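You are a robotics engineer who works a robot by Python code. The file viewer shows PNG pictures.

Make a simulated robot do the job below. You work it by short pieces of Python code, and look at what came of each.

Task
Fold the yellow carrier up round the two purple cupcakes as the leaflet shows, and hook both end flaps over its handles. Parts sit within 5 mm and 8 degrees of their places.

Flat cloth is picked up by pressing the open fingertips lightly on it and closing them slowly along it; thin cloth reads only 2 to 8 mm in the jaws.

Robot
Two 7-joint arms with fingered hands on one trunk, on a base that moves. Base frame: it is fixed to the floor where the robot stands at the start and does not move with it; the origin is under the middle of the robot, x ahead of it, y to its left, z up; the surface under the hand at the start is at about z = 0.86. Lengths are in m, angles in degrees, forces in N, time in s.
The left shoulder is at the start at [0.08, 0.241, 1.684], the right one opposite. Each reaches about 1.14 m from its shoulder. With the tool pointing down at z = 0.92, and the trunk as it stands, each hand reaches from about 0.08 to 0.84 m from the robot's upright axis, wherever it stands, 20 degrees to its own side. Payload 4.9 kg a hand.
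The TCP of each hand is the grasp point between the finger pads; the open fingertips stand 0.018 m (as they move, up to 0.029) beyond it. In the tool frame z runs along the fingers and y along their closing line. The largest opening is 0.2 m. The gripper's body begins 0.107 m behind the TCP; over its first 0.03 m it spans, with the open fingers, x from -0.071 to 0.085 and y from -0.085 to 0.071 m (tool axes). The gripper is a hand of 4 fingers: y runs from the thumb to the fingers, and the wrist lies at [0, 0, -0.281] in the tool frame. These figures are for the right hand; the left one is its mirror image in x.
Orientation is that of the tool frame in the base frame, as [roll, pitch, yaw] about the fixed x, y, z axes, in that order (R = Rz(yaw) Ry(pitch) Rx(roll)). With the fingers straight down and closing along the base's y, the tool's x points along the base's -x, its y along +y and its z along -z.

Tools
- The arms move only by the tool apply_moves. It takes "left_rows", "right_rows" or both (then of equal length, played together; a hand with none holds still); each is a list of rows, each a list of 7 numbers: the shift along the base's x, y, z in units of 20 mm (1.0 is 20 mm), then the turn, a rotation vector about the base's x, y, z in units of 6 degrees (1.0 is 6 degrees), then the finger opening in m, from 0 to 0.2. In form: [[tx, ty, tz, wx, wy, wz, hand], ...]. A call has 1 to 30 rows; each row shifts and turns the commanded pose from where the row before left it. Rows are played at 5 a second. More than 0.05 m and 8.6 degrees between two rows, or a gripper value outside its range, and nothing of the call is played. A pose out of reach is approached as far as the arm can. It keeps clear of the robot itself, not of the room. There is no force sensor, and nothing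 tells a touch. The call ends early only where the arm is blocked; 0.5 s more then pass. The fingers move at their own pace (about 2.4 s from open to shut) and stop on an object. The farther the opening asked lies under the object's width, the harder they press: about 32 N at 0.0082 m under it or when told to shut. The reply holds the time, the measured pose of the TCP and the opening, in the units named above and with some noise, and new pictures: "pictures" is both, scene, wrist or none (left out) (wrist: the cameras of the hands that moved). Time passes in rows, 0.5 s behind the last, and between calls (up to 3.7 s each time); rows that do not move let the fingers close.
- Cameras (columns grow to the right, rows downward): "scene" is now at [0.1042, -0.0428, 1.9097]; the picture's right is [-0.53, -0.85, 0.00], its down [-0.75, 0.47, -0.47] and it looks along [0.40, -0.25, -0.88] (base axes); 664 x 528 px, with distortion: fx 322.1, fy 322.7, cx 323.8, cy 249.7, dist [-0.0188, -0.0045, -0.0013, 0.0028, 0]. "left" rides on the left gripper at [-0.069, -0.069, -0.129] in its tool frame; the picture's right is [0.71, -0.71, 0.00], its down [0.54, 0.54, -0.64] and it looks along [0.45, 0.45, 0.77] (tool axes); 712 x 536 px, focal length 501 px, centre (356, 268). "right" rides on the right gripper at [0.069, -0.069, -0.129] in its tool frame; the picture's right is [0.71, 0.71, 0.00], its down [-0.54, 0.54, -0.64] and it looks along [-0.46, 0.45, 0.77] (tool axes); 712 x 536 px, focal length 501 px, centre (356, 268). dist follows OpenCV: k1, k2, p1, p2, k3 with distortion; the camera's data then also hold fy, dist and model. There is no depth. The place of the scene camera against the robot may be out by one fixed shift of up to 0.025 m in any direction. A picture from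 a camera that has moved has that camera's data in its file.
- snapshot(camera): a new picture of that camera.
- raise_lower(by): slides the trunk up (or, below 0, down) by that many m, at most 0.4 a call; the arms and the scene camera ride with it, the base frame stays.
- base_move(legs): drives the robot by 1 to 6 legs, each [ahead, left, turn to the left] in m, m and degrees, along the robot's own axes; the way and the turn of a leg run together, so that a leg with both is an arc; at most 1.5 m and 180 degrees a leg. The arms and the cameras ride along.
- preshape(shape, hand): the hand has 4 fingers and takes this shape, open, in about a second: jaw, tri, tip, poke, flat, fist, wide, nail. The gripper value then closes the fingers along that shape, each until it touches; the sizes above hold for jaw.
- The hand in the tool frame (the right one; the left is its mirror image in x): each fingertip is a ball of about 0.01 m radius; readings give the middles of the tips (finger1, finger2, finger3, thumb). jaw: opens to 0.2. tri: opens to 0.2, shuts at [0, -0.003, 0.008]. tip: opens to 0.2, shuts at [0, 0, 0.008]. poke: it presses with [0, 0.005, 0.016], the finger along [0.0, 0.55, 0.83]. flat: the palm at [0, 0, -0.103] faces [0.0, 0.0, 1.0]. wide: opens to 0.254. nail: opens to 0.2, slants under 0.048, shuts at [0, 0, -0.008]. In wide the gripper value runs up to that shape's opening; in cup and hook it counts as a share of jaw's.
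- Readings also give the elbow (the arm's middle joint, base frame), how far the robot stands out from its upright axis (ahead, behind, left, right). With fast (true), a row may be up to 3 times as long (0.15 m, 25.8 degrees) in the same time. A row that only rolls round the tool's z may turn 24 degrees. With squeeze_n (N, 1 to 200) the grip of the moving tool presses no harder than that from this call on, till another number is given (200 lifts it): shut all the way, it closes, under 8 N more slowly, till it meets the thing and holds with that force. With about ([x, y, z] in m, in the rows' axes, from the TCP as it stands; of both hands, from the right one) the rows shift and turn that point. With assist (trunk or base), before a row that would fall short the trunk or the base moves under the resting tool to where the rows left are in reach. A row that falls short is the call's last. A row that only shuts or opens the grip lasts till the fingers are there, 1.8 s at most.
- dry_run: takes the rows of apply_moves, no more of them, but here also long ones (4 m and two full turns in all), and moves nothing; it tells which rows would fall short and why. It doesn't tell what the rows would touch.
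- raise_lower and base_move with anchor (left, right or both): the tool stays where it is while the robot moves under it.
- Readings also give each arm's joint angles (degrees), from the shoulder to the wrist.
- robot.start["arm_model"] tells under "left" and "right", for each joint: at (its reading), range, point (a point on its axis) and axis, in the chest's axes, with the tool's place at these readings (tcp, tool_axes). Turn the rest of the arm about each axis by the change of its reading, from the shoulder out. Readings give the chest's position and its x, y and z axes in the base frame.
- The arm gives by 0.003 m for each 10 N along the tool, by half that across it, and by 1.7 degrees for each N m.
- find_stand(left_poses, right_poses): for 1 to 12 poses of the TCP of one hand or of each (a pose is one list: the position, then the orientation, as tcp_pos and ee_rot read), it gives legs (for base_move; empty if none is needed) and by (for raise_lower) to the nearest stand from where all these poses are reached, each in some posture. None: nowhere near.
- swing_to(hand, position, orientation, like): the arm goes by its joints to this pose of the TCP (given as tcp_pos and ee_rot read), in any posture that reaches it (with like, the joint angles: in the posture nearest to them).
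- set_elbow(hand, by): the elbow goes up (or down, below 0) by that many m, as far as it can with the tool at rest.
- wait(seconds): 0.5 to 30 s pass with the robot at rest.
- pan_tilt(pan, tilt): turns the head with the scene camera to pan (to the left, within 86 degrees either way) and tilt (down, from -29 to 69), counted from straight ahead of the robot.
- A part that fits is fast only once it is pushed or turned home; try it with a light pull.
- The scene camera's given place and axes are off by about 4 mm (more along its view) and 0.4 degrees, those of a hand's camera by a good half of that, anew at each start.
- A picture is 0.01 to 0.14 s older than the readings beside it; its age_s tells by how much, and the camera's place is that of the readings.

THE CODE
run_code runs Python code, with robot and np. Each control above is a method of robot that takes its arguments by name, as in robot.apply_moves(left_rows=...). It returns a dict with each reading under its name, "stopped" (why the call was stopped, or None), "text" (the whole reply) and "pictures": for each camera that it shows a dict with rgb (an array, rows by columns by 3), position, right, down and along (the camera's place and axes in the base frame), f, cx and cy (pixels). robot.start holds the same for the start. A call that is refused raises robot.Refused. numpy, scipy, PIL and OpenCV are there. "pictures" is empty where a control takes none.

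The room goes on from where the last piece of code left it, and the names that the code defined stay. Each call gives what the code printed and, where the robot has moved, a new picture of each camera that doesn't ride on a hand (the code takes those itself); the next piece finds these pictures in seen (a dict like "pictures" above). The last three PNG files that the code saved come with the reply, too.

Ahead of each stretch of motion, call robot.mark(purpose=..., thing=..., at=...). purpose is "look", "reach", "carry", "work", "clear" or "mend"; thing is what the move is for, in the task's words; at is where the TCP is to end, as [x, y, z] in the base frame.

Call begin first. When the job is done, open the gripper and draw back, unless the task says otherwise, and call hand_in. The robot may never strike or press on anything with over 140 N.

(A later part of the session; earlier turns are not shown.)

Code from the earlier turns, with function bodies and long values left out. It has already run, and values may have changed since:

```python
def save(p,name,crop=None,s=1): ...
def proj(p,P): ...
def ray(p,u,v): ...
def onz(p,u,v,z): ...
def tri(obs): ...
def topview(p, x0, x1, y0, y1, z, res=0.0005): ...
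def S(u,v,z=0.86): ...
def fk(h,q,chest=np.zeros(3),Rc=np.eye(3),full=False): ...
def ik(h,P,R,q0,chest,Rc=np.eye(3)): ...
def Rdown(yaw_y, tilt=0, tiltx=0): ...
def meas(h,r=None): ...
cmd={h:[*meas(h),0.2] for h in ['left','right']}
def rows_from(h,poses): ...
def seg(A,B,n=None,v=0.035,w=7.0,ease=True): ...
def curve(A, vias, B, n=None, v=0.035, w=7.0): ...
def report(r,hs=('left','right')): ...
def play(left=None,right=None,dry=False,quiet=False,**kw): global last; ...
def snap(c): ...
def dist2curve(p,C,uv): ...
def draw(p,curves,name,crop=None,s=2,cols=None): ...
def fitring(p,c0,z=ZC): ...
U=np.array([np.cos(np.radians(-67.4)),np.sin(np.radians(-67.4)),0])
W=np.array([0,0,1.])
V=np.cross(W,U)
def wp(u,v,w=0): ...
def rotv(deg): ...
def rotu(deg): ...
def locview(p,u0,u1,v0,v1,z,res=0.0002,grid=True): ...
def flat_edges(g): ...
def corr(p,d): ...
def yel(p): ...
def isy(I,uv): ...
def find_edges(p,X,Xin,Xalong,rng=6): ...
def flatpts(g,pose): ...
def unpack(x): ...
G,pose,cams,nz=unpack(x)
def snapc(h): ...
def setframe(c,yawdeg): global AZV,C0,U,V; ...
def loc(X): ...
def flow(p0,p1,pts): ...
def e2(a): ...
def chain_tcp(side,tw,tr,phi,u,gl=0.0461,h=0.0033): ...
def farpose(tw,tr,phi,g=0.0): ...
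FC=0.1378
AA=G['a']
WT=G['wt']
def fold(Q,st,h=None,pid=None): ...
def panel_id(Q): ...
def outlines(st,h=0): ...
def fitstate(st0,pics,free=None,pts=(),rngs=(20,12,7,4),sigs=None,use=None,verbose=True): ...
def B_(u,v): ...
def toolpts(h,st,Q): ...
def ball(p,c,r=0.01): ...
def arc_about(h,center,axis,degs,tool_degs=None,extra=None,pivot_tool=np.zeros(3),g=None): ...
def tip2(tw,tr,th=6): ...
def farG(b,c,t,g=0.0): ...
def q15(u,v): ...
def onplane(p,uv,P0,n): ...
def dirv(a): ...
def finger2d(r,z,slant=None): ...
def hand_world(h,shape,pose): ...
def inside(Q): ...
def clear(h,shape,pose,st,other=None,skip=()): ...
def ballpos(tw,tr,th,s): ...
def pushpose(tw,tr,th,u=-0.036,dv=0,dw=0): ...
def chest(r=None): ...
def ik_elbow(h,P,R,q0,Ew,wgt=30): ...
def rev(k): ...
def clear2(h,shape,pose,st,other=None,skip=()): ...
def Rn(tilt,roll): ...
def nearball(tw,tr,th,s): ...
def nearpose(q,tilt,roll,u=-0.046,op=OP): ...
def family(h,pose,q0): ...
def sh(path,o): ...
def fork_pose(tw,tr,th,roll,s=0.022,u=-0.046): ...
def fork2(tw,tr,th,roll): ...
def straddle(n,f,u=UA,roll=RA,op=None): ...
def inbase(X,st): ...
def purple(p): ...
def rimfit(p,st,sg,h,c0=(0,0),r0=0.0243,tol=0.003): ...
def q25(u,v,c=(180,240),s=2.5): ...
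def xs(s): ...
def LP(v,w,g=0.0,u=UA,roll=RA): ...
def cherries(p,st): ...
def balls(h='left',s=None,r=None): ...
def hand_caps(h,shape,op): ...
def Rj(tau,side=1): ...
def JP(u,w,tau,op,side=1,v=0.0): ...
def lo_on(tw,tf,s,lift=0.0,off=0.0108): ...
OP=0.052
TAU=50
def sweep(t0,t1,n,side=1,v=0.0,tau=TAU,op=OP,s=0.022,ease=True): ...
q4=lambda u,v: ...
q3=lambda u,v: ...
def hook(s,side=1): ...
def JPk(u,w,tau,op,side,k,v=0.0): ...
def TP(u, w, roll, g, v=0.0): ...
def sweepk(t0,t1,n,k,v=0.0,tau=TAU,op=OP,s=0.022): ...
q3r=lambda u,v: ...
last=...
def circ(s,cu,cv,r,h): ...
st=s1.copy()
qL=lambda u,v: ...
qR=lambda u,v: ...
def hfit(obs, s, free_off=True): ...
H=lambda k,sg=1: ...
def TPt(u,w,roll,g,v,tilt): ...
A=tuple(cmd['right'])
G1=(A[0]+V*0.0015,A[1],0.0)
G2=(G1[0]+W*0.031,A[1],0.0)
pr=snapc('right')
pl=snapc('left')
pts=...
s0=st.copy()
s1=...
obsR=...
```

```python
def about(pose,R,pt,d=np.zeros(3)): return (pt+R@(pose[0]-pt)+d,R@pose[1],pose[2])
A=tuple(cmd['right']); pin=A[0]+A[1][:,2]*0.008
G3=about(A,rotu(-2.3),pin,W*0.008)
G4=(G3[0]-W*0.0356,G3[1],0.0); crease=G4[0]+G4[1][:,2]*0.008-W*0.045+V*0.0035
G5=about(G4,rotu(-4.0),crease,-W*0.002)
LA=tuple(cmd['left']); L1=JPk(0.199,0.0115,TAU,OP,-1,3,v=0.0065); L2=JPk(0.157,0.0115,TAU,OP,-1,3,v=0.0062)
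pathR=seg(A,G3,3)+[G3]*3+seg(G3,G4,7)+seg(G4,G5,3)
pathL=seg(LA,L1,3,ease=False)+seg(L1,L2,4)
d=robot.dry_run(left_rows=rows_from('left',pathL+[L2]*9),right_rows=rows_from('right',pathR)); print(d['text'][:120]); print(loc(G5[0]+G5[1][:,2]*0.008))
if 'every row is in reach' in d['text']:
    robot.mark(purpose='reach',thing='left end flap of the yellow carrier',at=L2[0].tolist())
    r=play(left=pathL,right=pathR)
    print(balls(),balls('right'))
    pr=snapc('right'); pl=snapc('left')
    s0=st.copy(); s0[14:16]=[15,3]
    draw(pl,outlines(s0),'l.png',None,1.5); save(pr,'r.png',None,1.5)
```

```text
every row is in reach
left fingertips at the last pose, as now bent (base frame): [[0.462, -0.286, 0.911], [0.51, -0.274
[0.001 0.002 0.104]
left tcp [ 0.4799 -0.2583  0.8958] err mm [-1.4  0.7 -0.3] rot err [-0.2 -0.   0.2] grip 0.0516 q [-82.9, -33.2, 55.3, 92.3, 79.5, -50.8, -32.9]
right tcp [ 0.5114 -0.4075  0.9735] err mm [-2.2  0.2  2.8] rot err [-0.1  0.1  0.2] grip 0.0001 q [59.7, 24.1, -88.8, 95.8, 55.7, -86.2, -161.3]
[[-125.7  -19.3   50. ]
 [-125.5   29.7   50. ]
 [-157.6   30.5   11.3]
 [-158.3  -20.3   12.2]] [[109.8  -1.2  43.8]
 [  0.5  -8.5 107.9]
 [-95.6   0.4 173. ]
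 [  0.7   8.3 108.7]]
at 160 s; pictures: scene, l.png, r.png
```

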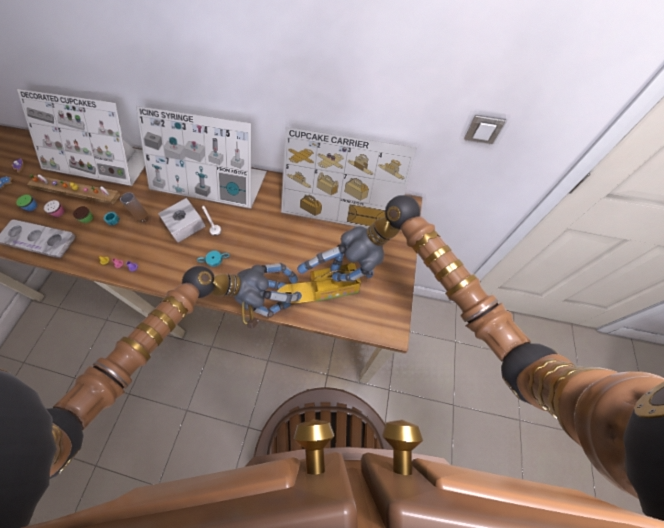

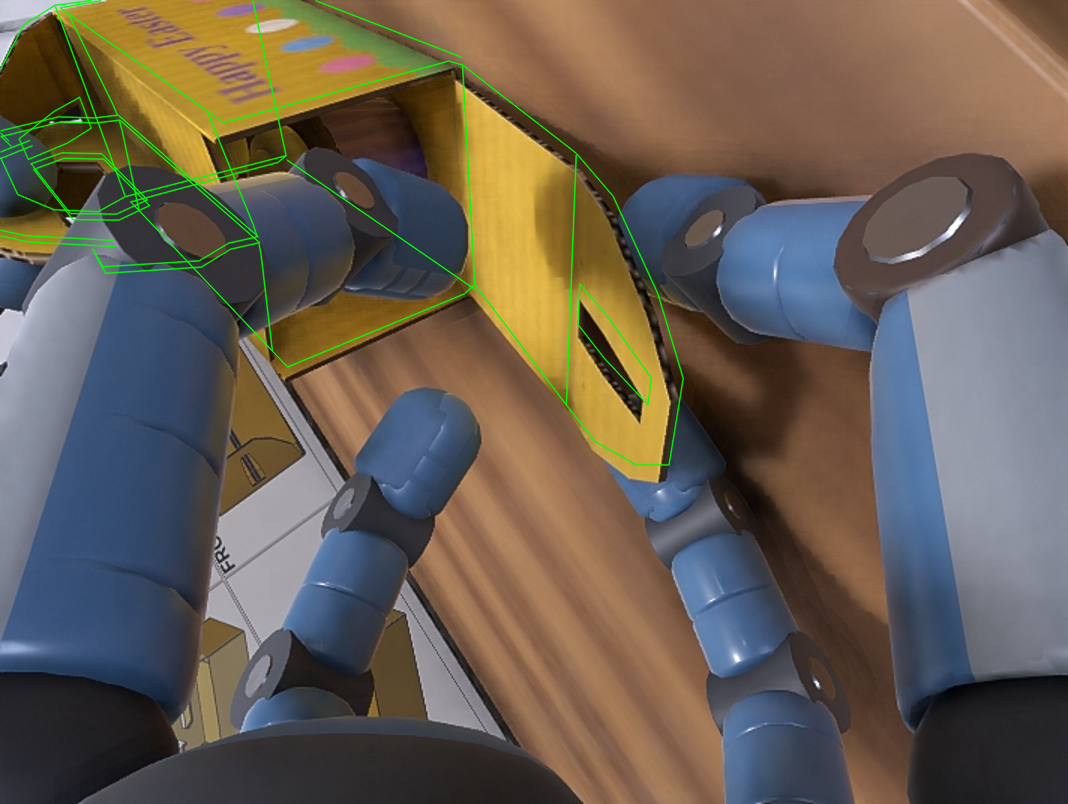

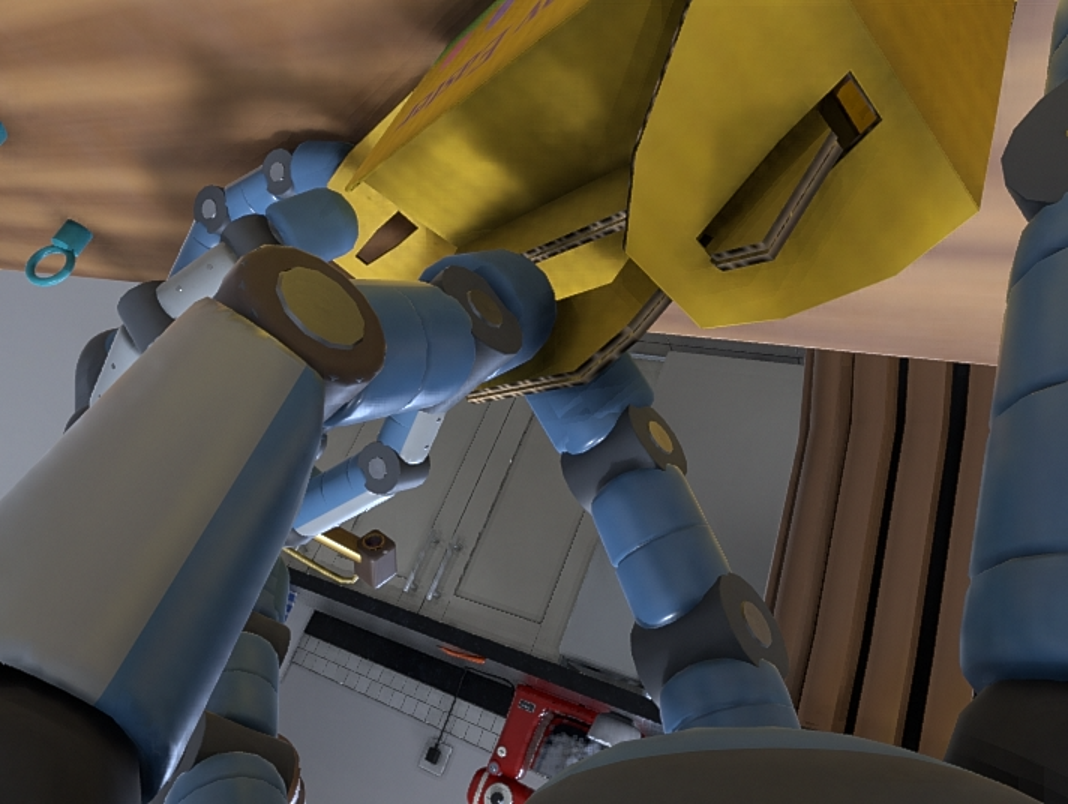

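```python
pr=snapc('right'); pl=snapc('left')
pts=[(pl,(-G['s1u'],-G['s1v']),q15(579,298)),(pl,(-G['s1u'],G['s1v']),q15(577,330)),(pl,(-G['f3u'],-G['f3v']),q15(671,401)),(pl,(-G['f3u'],G['f3v']),q15(661,479)),(pl,(-AA,-G['bv']),q15(455,70)),(pl,(-AA,-WT),q15(219,141)),(pl,(-AA,WT),q15(288,379)),(pl,(-AA,G['bv']),q15(473,297)),
     (pr,(G['s1u'],G['s1v']),q15(850,73)),(pr,(G['s1u'],-G['s1v']),q15(880,120)),(pr,(G['s3u'],G['s3v']),q15(698,239)),(pr,(G['f3u'],G['f3v']),q15(626,249)),(pr,(G['f3u'],-G['f3v']),q15(699,327)),(pr,(G['f1u'],-G['f1v']),q15(894,277)),(pr,(FC,-G['ew']),q15(978,209)),(pr,(-AA,WT),q15(349,188)),(pr,(-G['s1u'],G['s1v']),q15(399,211)),(pr,(-G['s1u'],-G['s1v']),q15(417,228))]
s0=st.copy(); s0[14:16]=[15,3]
s1=fitstate(s0,[pl,pr],free=['x','y','z','yaw','roll','pitch','Fw','Nw','Rw','Rf','Lw','Lf'],pts=pts,rngs=(1,3,3),sigs={'z':0.002,'Fw':2,'Nw':2,'Rw':3,'Rf':3},use=[0,1,4,7,8,9,10])
draw(pl,outlines(s1),'l.png',None,1.5); draw(pr,outlines(s1),'r.png',None,1.5); print(loc(s1[:3]))
obsR=[(pr,H('e2'),q15(769,252)),(pr,H('e3'),q15(716,262)),(pr,H('e1'),q15(839,142)),(pr,H('h2'),q15(580,375)),(pr,H('h2',-1),q15(470,396))]; print(hfit(obsR,s1)); print(balls(s=s1),balls('right',s1)); hook(s1)
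```

```text
{'x': 0.5112, 'y': -0.4034, 'z': 0.861, 'yaw': -77.2, 'roll': -1.1, 'pitch': -0.2, 'Fw': 88.9, 'Fr': 97.3, 'Fh': -92.0, 'Nw': 92.7, 'Nr': 95.0, 'Nh': -102.5, 'Rw': 87.7, 'Rf': 44.8, 'Lw': 13.3, 'Lf': 6.7} [126, 105] 0.56
[[0.4, -1.5], [0.6, 3.0], [1.6, -1.9], [-0.4, 0.2], [0.2, -1.9], [0.0, 0.4], [-1.1, -0.5], [-1.6, -2.8], [-1.1, -2.8], [0.9, -0.9], [-1.8, -2.4], [-1.5, 1.7], [0.5, 0.2], [0.1, -1.8], [-1.1, 2.0], [-4.0, 1.9], [-2.5, -0.4], [-0.6, 0.0]]
[0.0006 0.0008 0.001 ]
(array([-0.6, 60. , -3.4]), array([ 0.1, -0.9, -0.9,  1.2,  0.5, -0.2,  0.3,  0. ,  0.2, -0.2]))
[[-125.9  -23.2   48.2]
 [-126.5   25.8   49.1]
 [-158.7   26.8   10.6]
 [-158.5  -24.    10.5]] [[109.3  -1.1  41.8]
 [  0.3 -11.5 106. ]
 [-95.7  -5.4 171.5]
 [  0.3   5.3 107.1]]
hinge [72.9 66.9] slot lo [69.8 70.3] slot end [46.4 95.8] tip [ 39.4 103.5]
  barb [46.5 99.2] notch [44.3 93.7] h1 [ 31.  110.7]
  barb [46.5 98.2] notch [44.3 92.7] h1 [ 31.  109.7]
at 160 s; pictures: l.png, r.png
```

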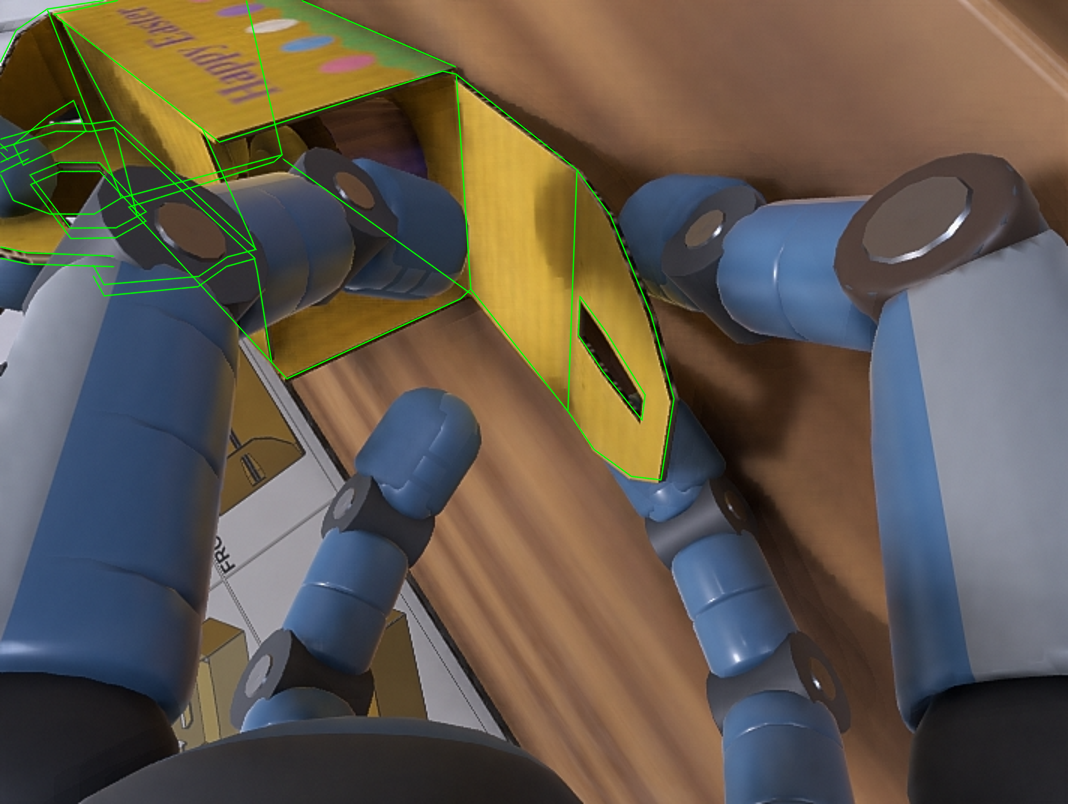

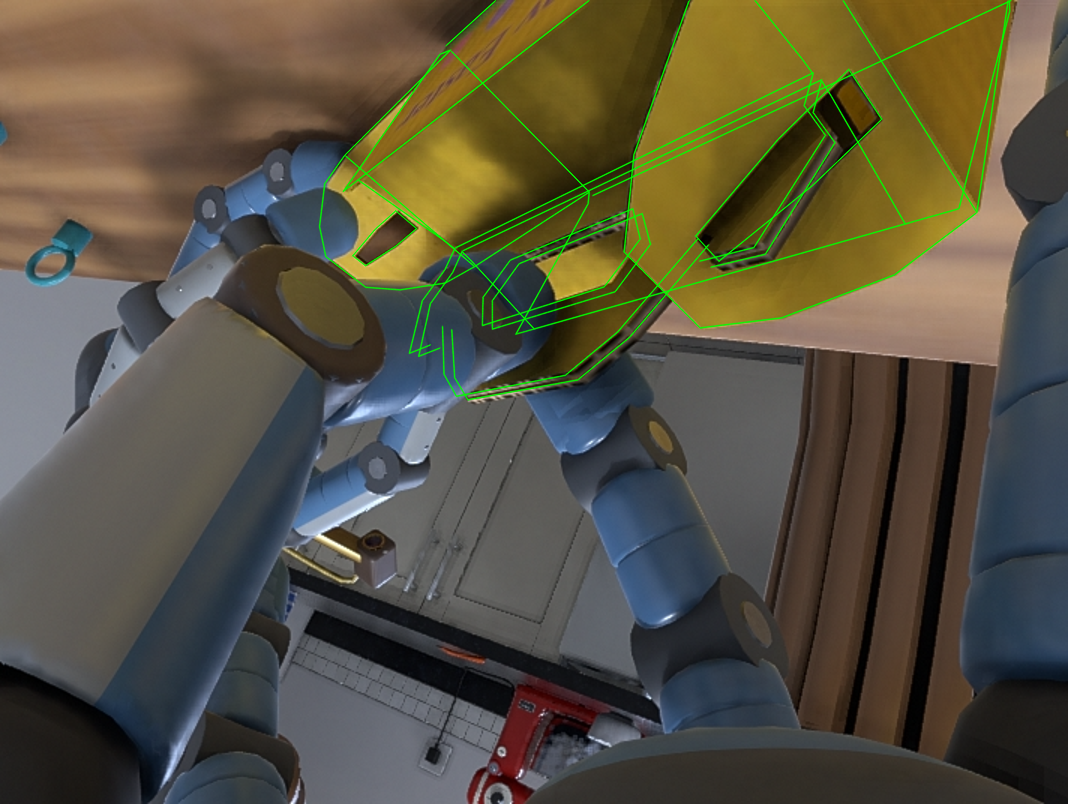

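```python
st=s1.copy(); st[2]=0.8604; st[4:6]=0; setframe(np.array([0.5112,-0.4034,0.8604]),-77.2)
A=tuple(cmd['right']); G6=(A[0]-W*0.001+V*0.0015,A[1],0.0)
pathL=sweepk(16,86,11,3,v=0.001)
Rm=meas('right'); othR=('right','tipc',(Rm[0],Rm[1],0))
print([clear2('left','jaw',p,st,other=othR)['hand'][0] for p in pathL], np.round(loc(pathL[0][0])-loc(cmd['left'][0]),4))
pathR=seg(A,G6,3)+[G6]*8
d=robot.dry_run(left_rows=rows_from('left',pathL),right_rows=rows_from('right',pathR)); print(d['text'][:60])
if 'every row is in reach' in d['text']:
    robot.mark(purpose='work',thing='left end wall of the yellow carrier',at=pathL[-1][0].tolist())
    r=play(left=pathL,right=pathR)
    print(balls(),balls('right'))
    pr=snapc('right'); pl=snapc('left')
    save(pl,'l.png',None,1.5); save(pr,'r.png',None,1.5)
```

```text
[67, 61, 53, 44, 36, 28, 23, 21, 22, 24, 24] [-0.0003 -0.0019  0.0118]
every row is in reach
left fingertips at the last pose, as n
left tcp [ 0.495 -0.332  0.976] err mm [-0.9 -0.5  1.4] rot err [-0.2  0.   0.2] grip 0.0516 q [-88.4, -32.1, 58.3, 103.4, 69.2, -53.7, -15.7]
right tcp [ 0.5128 -0.406   0.9719] err mm [-2.2  1.4  2.2] rot err [-0.2  0.   0.1] grip 0.0001 q [59.4, 24.1, -88.6, 95.4, 55.7, -85.9, -161.5]
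[[-51.3 -24.2 129.1]
 [-51.   24.8 129. ]
 [-83.   25.5  90.4]
 [-83.8 -25.3  91.3]] [[108.1   1.3  41.3]
 [ -1.1  -7.7 105.2]
 [-97.5  -0.2 170.1]
 [ -1.2   9.2 106. ]]
at 163 s; pictures: scene, l.png, r.png
```

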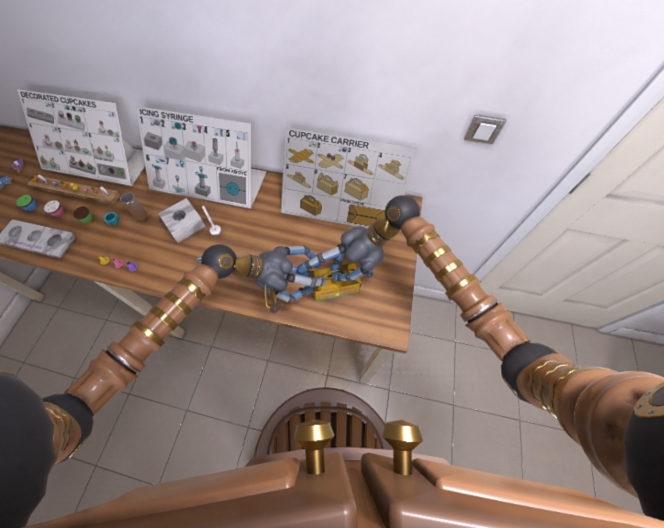

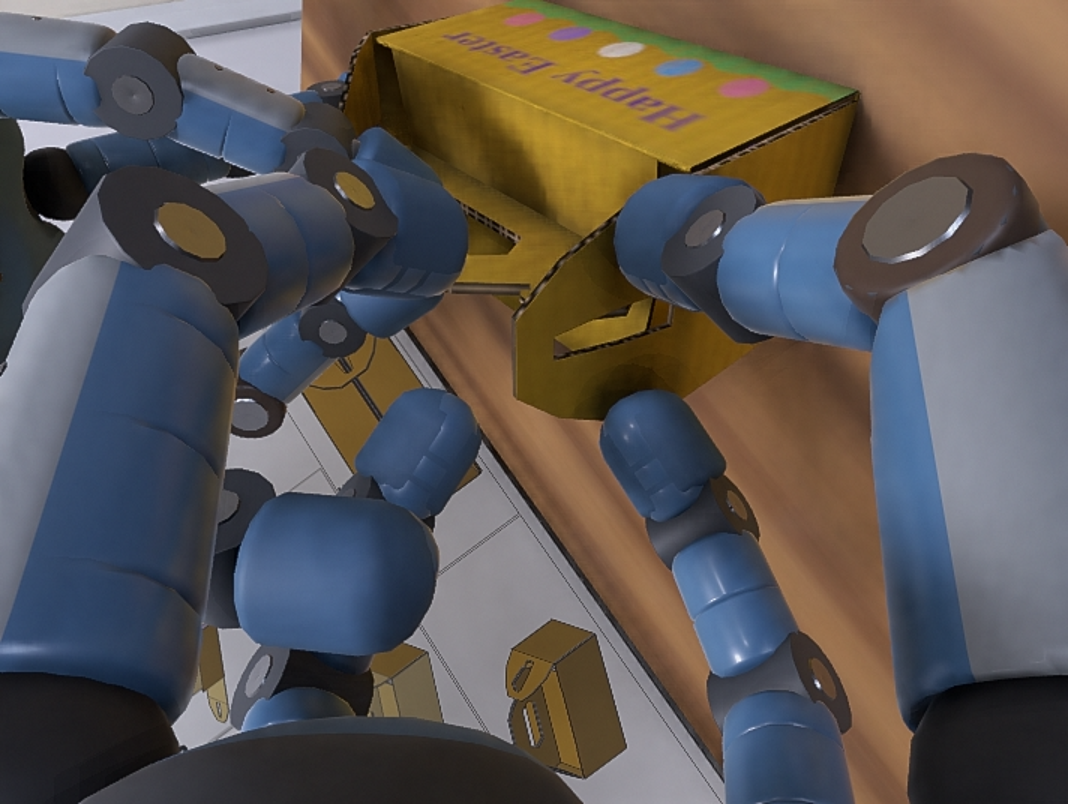

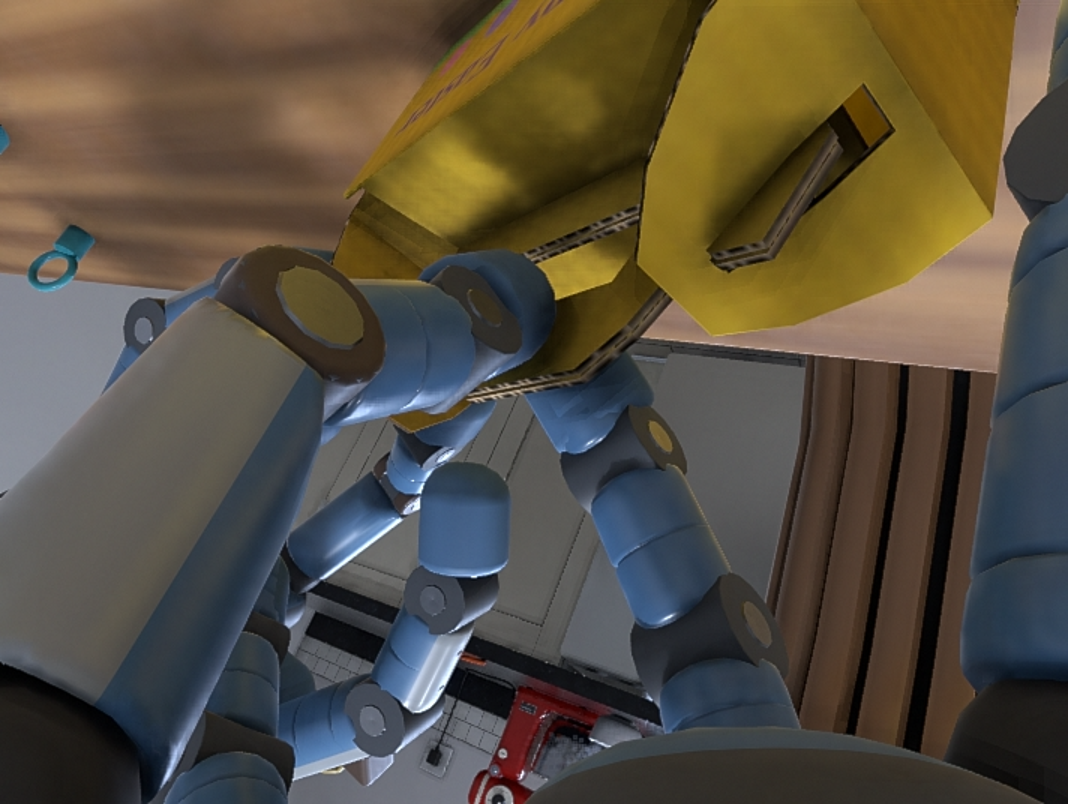

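```python
pr=snapc('right'); pl=snapc('left')
pts=[(pl,(-G['f3u'],-G['f3v']),q15(516,315)),(pl,(-G['f3u'],G['f3v']),q15(516,398)),(pl,(-AA,-G['bv']),q15(858,92)),(pl,(-AA,-WT),q15(690,169)),(pl,(AA,-WT),q15(377,40)),(pl,(-G['s3u'],-G['s3v']),q15(554,337)),(pl,(-G['s3u'],G['s3v']),q15(554,359)),(pl,(-G['s1u'],G['s1v']),q15(671,323)),
     (pr,(G['s1u'],G['s1v']),q15(863,84)),(pr,(G['s1u'],-G['s1v']),q15(894,130)),(pr,(G['s3u'],G['s3v']),q15(707,250)),(pr,(G['f3u'],G['f3v']),q15(638,262)),(pr,(G['f3u'],-G['f3v']),q15(712,334)),(pr,(G['f1u'],-G['f1v']),q15(906,285)),(pr,(FC,-G['ew']),q15(991,215)),(pr,(-AA,WT),q15(347,197))]
s0=st.copy(); s0[14:16]=[85,18]
s1=fitstate(s0,[pl,pr],free=['x','y','z','yaw','Fw','Nw','Rw','Rf','Lw','Lf'],pts=pts,rngs=(1,3,3),sigs={'z':0.002,'Fw':2,'Nw':2,'Rw':3,'Rf':3},use=[0,1,4,7,8,9,10])
obsR=[(pr,H('e2'),q15(769,252)),(pr,H('e3'),q15(718,262)),(pr,H('e1'),q15(838,141)),(pr,H('h2'),q15(580,375)),(pr,H('h2',-1),q15(470,396))]; print(hfit(obsR,s1)); print(balls(s=s1),balls('right',s1)); hook(s1); hook(s1,-1)
draw(pl,outlines(s1),'l.png',(280,0,600,300),3.5); save(pl,'l2.png',(320,130,500,290),6); save(pr,'r.png',(420,30,680,240),4); print(loc(s1[:3]))
```

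```text
{'x': 0.5127, 'y': -0.4029, 'z': 0.8597, 'yaw': -77.2, 'roll': 0.0, 'pitch': 0.0, 'Fw': 87.9, 'Fr': 97.3, 'Fh': -92.0, 'Nw': 93.5, 'Nr': 95.0, 'Nh': -102.5, 'Rw': 86.5, 'Rf': 47.7, 'Lw': 85.4, 'Lf': 14.0} [58, 63] 0.43
[[-1.3, 2.2], [-0.4, -1.0], [-0.3, 0.4], [0.2, 0.5], [-0.4, -0.2], [0.3, -2.4], [-0.1, -0.9], [-0.9, 0.5], [-1.3, -1.9], [-0.2, -0.3], [0.2, -2.7], [-1.1, 0.3], [-0.6, 0.5], [-0.7, -2.5], [-1.9, 3.0], [-1.7, 1.1]]
(array([ 1.7, 59. , -2.5]), array([-0.1, -1.1, -2.2,  1.1,  0.6,  0.5,  0.8, -0.2,  0.8, -0.2]))
[[-51.  -25.9 129.8]
 [-50.8  23.1 129.7]
 [-82.9  23.8  91. ]
 [-83.5 -27.   92. ]] [[108.3  -0.2  42. ]
 [ -0.9  -9.3 105.9]
 [-97.3  -1.9 170.8]
 [ -1.    7.6 106.7]]
hinge [74.3 66.8] slot lo [71.  70.1] slot end [46.9 94.9] tip [ 39.6 102.4]
  barb [46.5 99.8] notch [44.3 94.3] h1 [ 31.  111.3]
  barb [46.5 97.7] notch [44.3 92.2] h1 [ 31.  109.2]
hinge [-75.6  66.7] slot lo [-74.8  71.3] slot end [-69.2 105.4] tip [-67.5 115.7]
  barb [-46.5  99.8] notch [-44.3  94.3] h1 [-31.  111.3]
  barb [-46.5  97.7] notch [-44.3  92.2] h1 [-31.  109.2]
[-0.0002  0.0015 -0.0007]
at 163 s; pictures: l.png, l2.png, r.png
```

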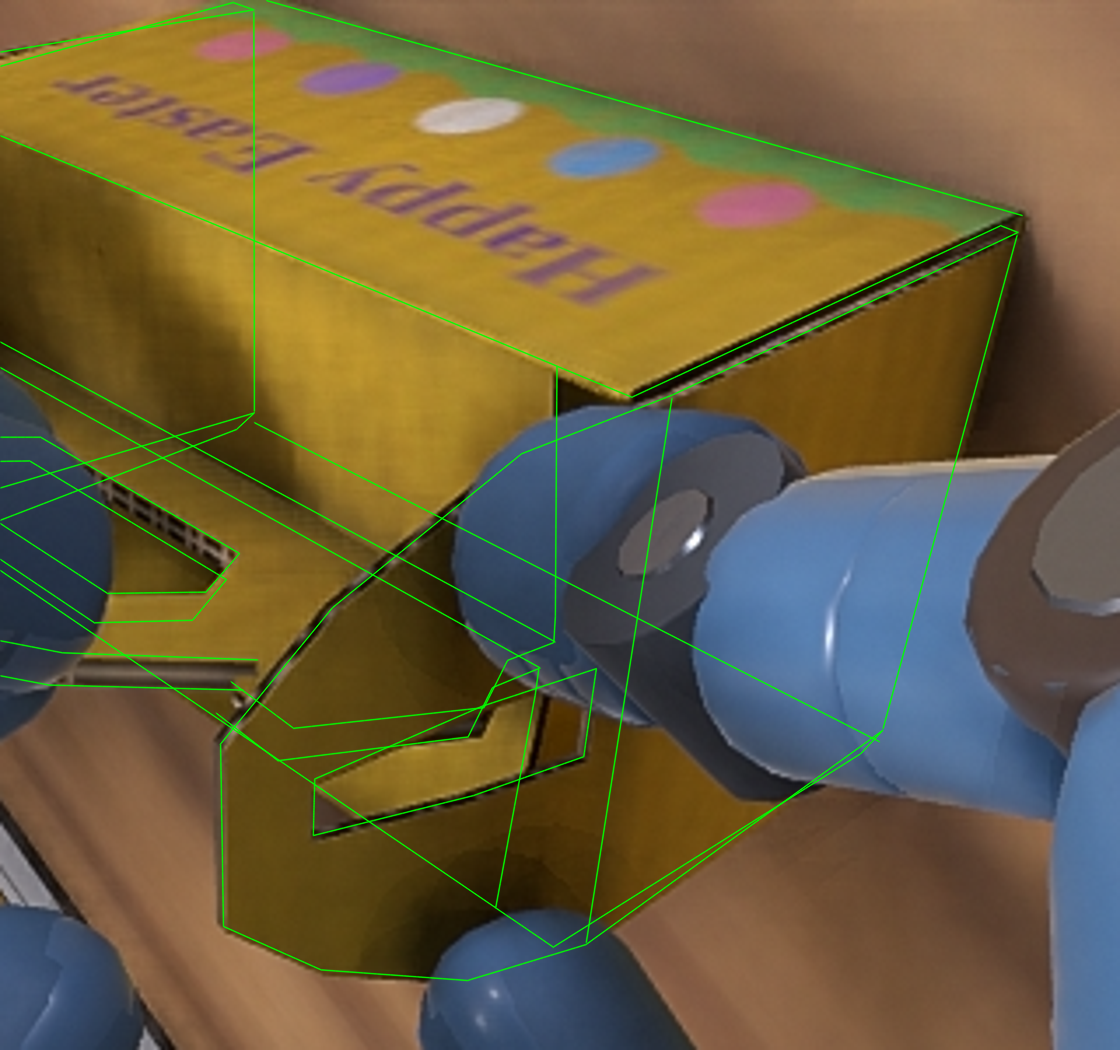

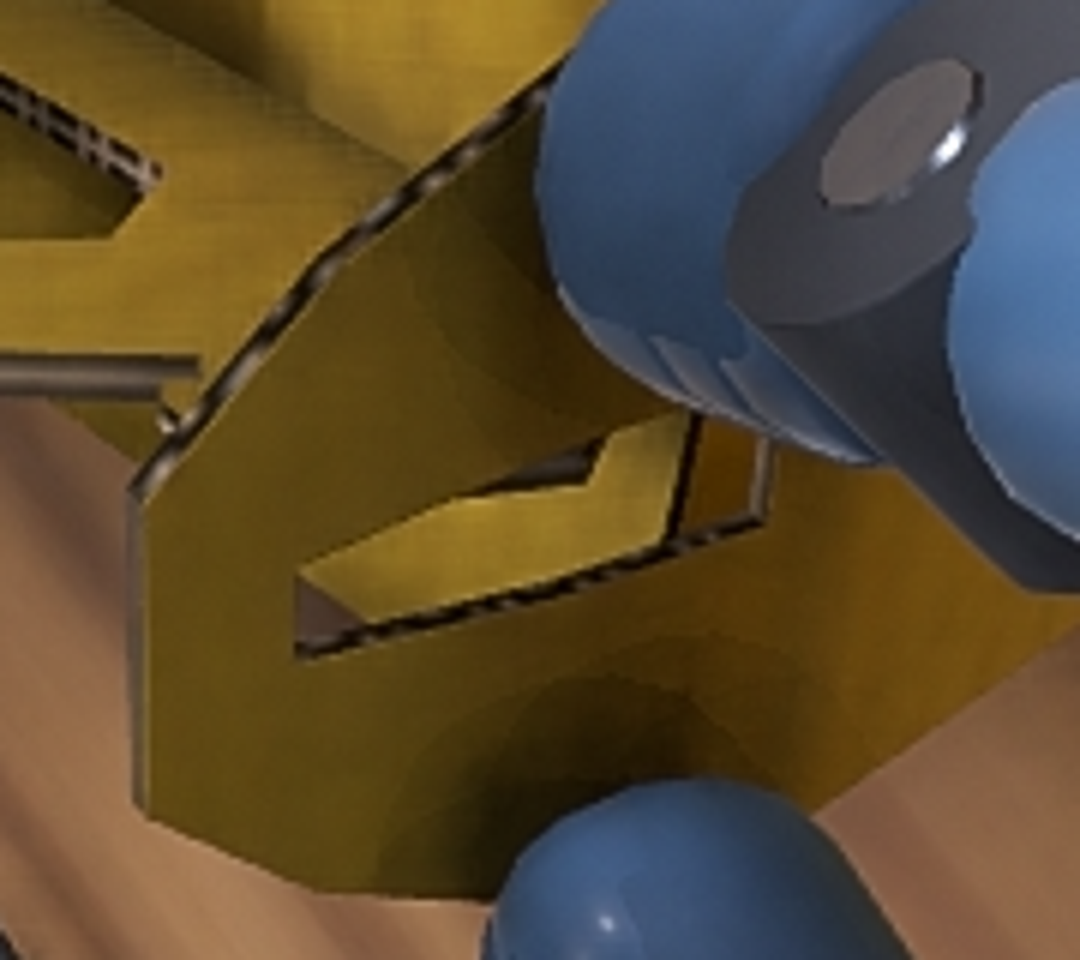

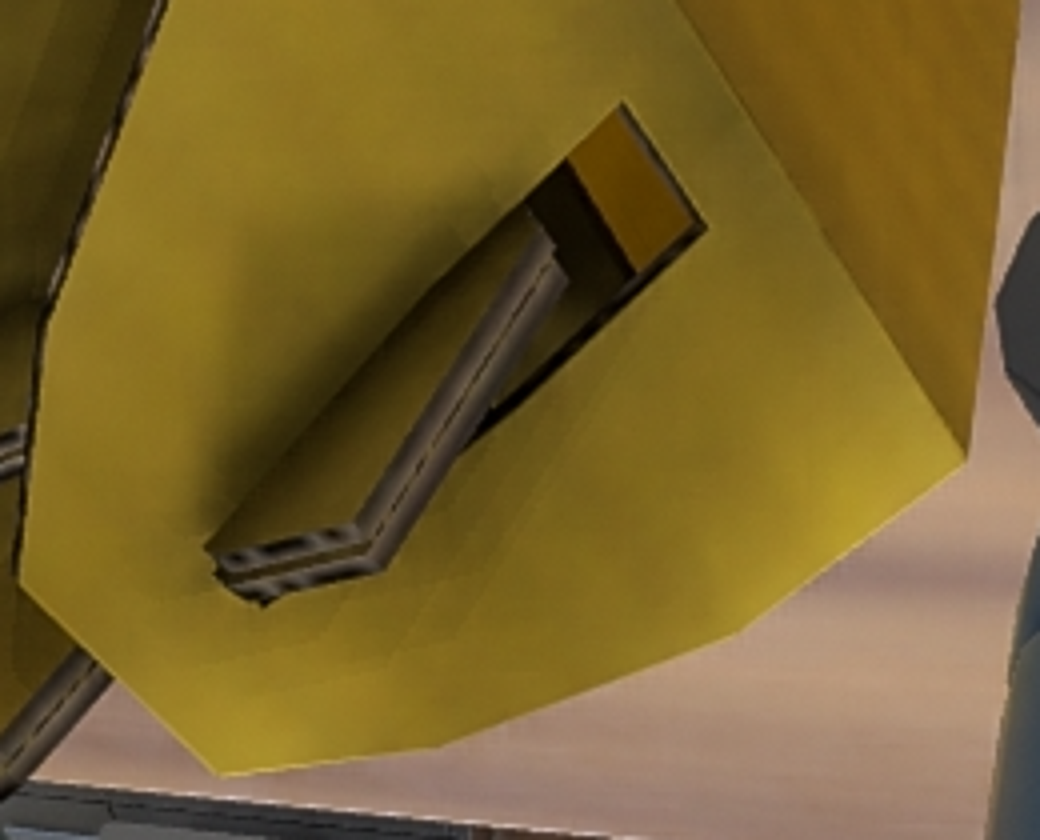

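```python
st=s1.copy()
A=tuple(cmd['left']); B=(A[0]+U*0.018-W*0.0015+V*0.001,A[1],A[2])
robot.mark(purpose='work',thing='left end flap of the yellow carrier',at=B[0].tolist())
r=play(left=seg(A,B,5))
print(balls(),balls('right'))
pr=snapc('right'); pl=snapc('left')
save(pl,'l.png',(280,0,600,300),3.5); save(pl,'l2.png',(300,130,480,290),6); save(pr,'r.png',None,1.5)
```

```text
left tcp [ 0.5002 -0.3456  0.9724] err mm [-0.7  3.3 -0.7] rot err [-0.1  0.2  0.2] grip 0.0521 q [-90.8, -31.0, 59.4, 102.8, 67.6, -53.6, -14.0]
[[-36.6 -23.8 126.2]
 [-36.4  25.2 126. ]
 [-68.6  25.8  87.4]
 [-69.2 -25.   88.5]] [[113.2   1.7  42.3]
 [  3.1  -7.8 106.7]
 [-93.3  -0.2 171.5]
 [  3.6   9.9 106.9]]
at 165 s; pictures: scene, l.png, l2.png, r.png
```

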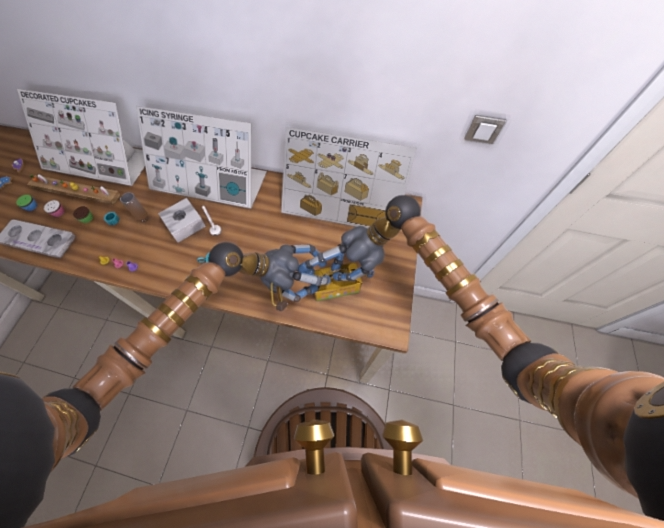

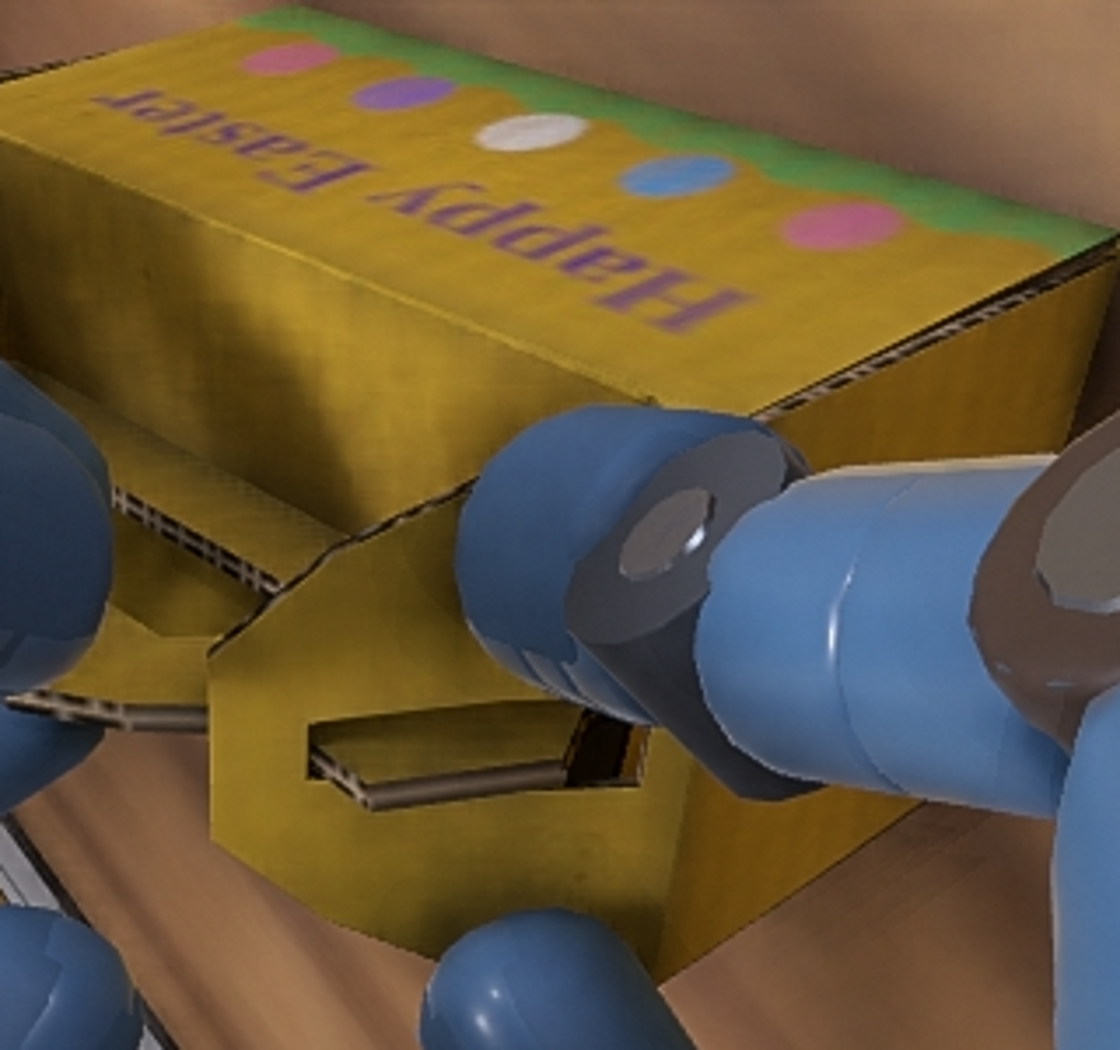

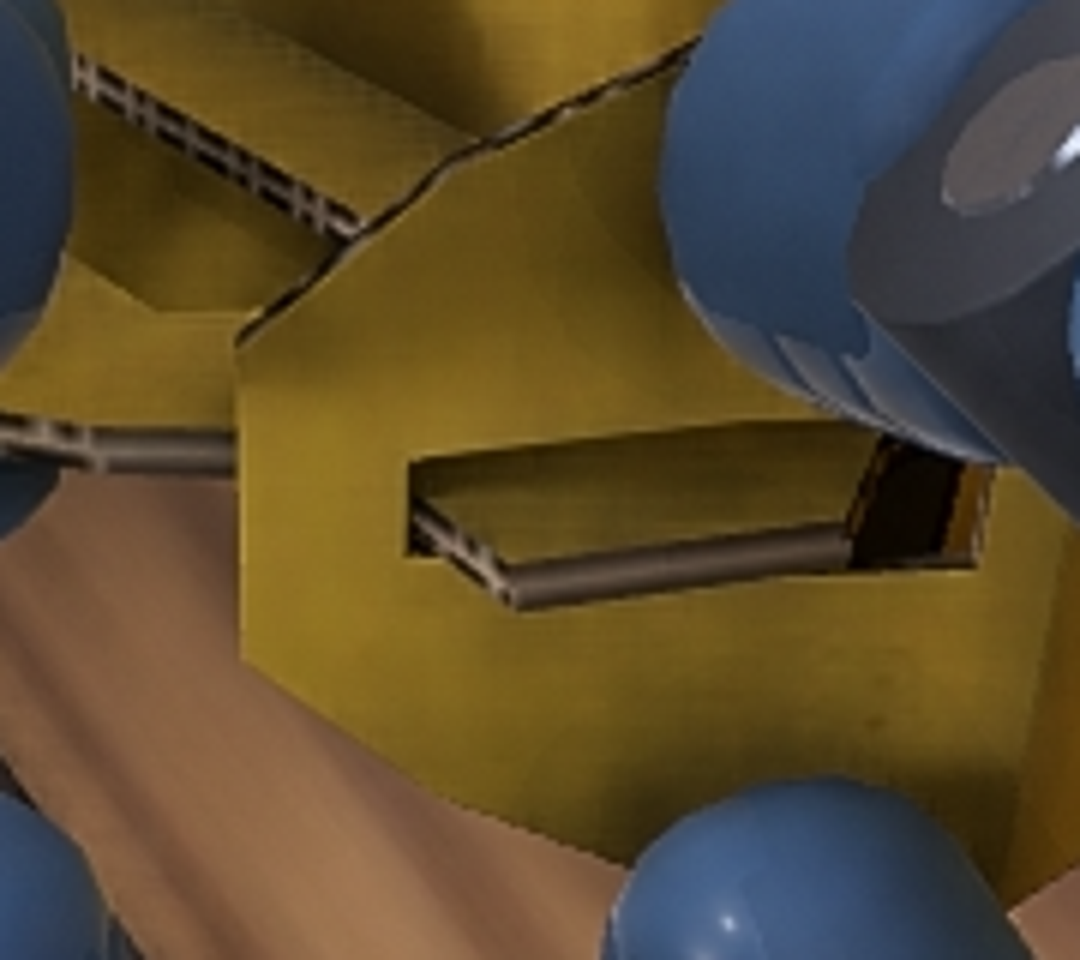

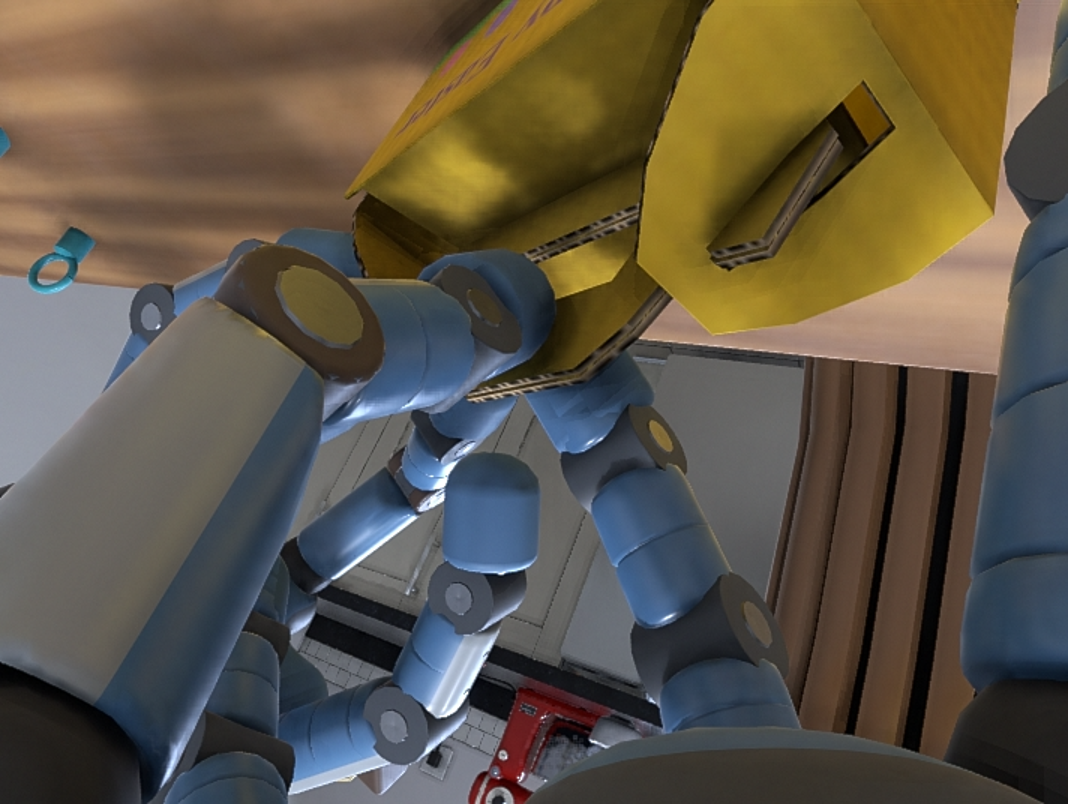

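```python
pr=snapc('right'); pl=snapc('left')
q6=lambda u,v:q25(u,v,(300,130),6); q35=lambda u,v:q25(u,v,(280,0),3.5)
def fitL(pts,s0):
    return fitstate(s0,[pl,pr],free=['x','y','z','yaw','Fw','Nw','Rw','Rf','Lw','Lf'],pts=pts,rngs=(1,3,3),sigs={'z':0.002,'Fw':2,'Nw':2,'Rw':3,'Rf':3},use=[0,1,4,7,8,9,10])
ptsR=[(pr,(G['s1u'],G['s1v']),q15(864,82)),(pr,(G['s1u'],-G['s1v']),q15(895,127)),(pr,(G['s3u'],G['s3v']),q15(707,250)),(pr,(G['f3u'],G['f3v']),q15(638,262)),(pr,(G['f3u'],-G['f3v']),q15(712,333)),(pr,(G['f1u'],-G['f1v']),q15(908,284)),(pr,(FC,-G['ew']),q15(993,213)),(pr,(-AA,WT),q15(347,197))]
pts=[(pl,(-G['f3u'],-G['f3v']),q6(238,345)),(pl,(-G['f3u'],G['f3v']),q6(241,655)),(pl,(-G['s3u'],-G['s3v']),q6(412,460)),(pl,(-G['s3u'],G['s3v']),q6(410,553)),(pl,(-G['s1u'],G['s1v']),q6(973,565)),(pl,(-G['f2u'],-G['f2v']),q6(452,162)),(pl,(-FC,G['ew']),q35(655,988)),(pl,(-AA,-G['bv']),q35(1122,235)),(pl,(AA,-G['bv']),q35(295,6))]+ptsR
s0=st.copy(); s0[14:16]=[88,38]; s0[:3]+=U*0.004
s1=fitL(pts,s0)
obsL=[(pl,H('e2',-1),q6(514,588)),(pl,H('e1',-1),q6(848,541)),(pl,H('h1',-1),q6(100,450))]
obsR=[(pr,H('e2'),q15(769,251)),(pr,H('e3'),q15(718,261)),(pr,H('e1'),q15(838,140)),(pr,H('h2'),q15(580,375)),(pr,H('h2',-1),q15(470,396))]; print(hfit(obsR,s1),hfit(obsL+obsR,s1)); print(balls(s=s1)); hook(s1); hook(s1,-1)
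draw(pl,outlines(s1),'l.png',(300,130,480,290),6); print(loc(s1[:3]))
```

```text
{'x': 0.5145, 'y': -0.404, 'z': 0.8603, 'yaw': -77.2, 'roll': 0.0, 'pitch': 0.0, 'Fw': 88.3, 'Fr': 97.3, 'Fh': -92.0, 'Nw': 94.5, 'Nr': 95.0, 'Nh': -102.5, 'Rw': 86.1, 'Rf': 47.7, 'Lw': 87.3, 'Lf': 39.4} [74, 50] 0.49
[[-0.2, -0.0], [0.4, -0.0], [0.8, -1.3], [0.7, -0.6], [0.6, -0.5], [-0.3, 0.6], [-3.0, -0.5], [-0.6, -0.6], [-0.9, -1.3], [-1.3, -3.3], [0.1, -0.6], [0.3, -3.7], [-1.5, -0.4], [-0.2, 1.2], [-0.6, -2.7], [-1.6, 2.7], [-2.6, 2.9]]
(array([ 1. , 58.5, -2.3]), array([ 0.2, -1.4, -2.1,  1.1,  0.9,  0.2,  0.6, -0.2,  0.5,  0.4])) (array([ 2.7, 59.4, -3.4]), array([ 1. , -4.6,  1.5, -4.1, -0.6, -4.7, -2.9, -1.3, -5.2,  1.2, -2.6, -1.2, -1.8,  0.9, -1.8,  1.4]))
[[-38.1 -25.3 125.7]
 [-37.9  23.7 125.4]
 [-70.1  24.3  86.9]
 [-70.7 -26.5  88. ]]
hinge [74.7 66.8] slot lo [71.5 70.1] slot end [47.6 95. ] tip [ 40.3 102.6]
  barb [46.5 99.6] notch [44.3 94. ] h1 [ 31. 111.]
  barb [46.5 97.1] notch [44.3 91.5] h1 [ 31.  108.6]
hinge [-73.3  66.8] slot lo [-70.5  70.6] slot end [-49.9  98.3] tip [-43.6 106.6]
  barb [-46.5  99.6] notch [-44.3  94. ] h1 [-31. 111.]
  barb [-46.5  97.1] notch [-44.3  91.5] h1 [-31.  108.6]
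[ 0.0013  0.0031 -0.0001]
at 165 s; pictures: l.png
```

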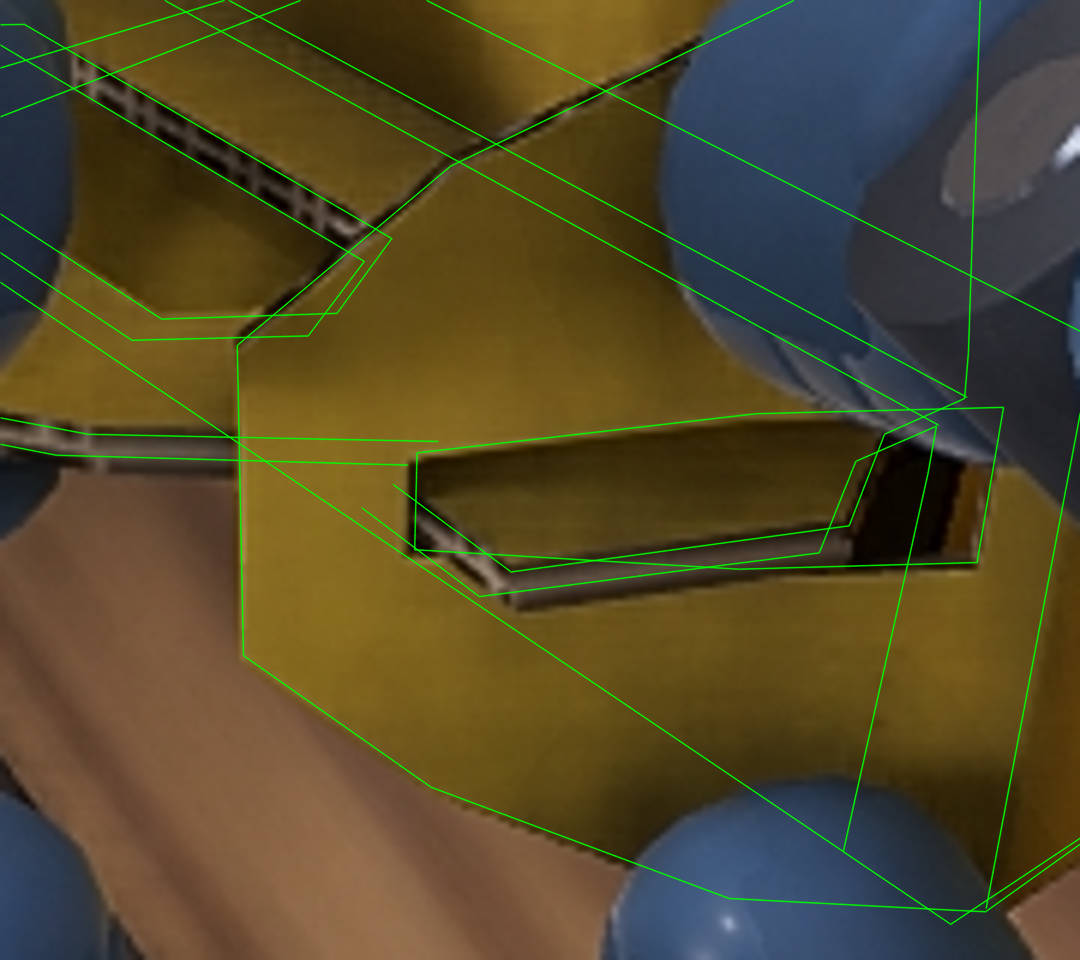

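```python
st=s1.copy()
A=tuple(cmd['left']); B=(A[0]+U*0.0055-W*0.002,A[1],A[2])
RA_=tuple(cmd['right']); RB=(RA_[0]-U*0.001,RA_[1],0.0)
robot.mark(purpose='work',thing='left end flap of the yellow carrier',at=B[0].tolist())
r=play(left=seg(A,B,3),right=seg(RA_,RB,3))
print(balls(),balls('right'))
pr=snapc('right'); pl=snapc('left')
save(pl,'l.png',(280,0,620,300),3.2); save(pl,'l2.png',(300,130,480,290),6); save(pr,'r.png',(420,30,680,240),4)
```

```text
left tcp [ 0.5018 -0.3491  0.9729] err mm [-0.3  5.1  1.8] rot err [0.4 0.2 0.2] grip 0.051 q [-91.2, -30.6, 59.7, 102.7, 66.7, -53.8, -13.4]
right tcp [ 0.5162 -0.4097  0.9714] err mm [ 1.4 -3.3  1.7] rot err [-0.4 -0.1 -0.1] grip 0.0001 q [59.3, 24.3, -88.4, 95.3, 55.6, -86.0, -161.4]
[[-34.2 -24.5 126. ]
 [-34.   24.5 125.8]
 [-66.5  25.1  87.5]
 [-66.4 -24.8  89.2]] [[112.1   1.2  40.6]
 [  1.9  -8.3 104.8]
 [-94.6  -0.7 169.4]
 [  3.    7.7 104.5]]
at 166 s; pictures: scene, l.png, l2.png, r.png
```

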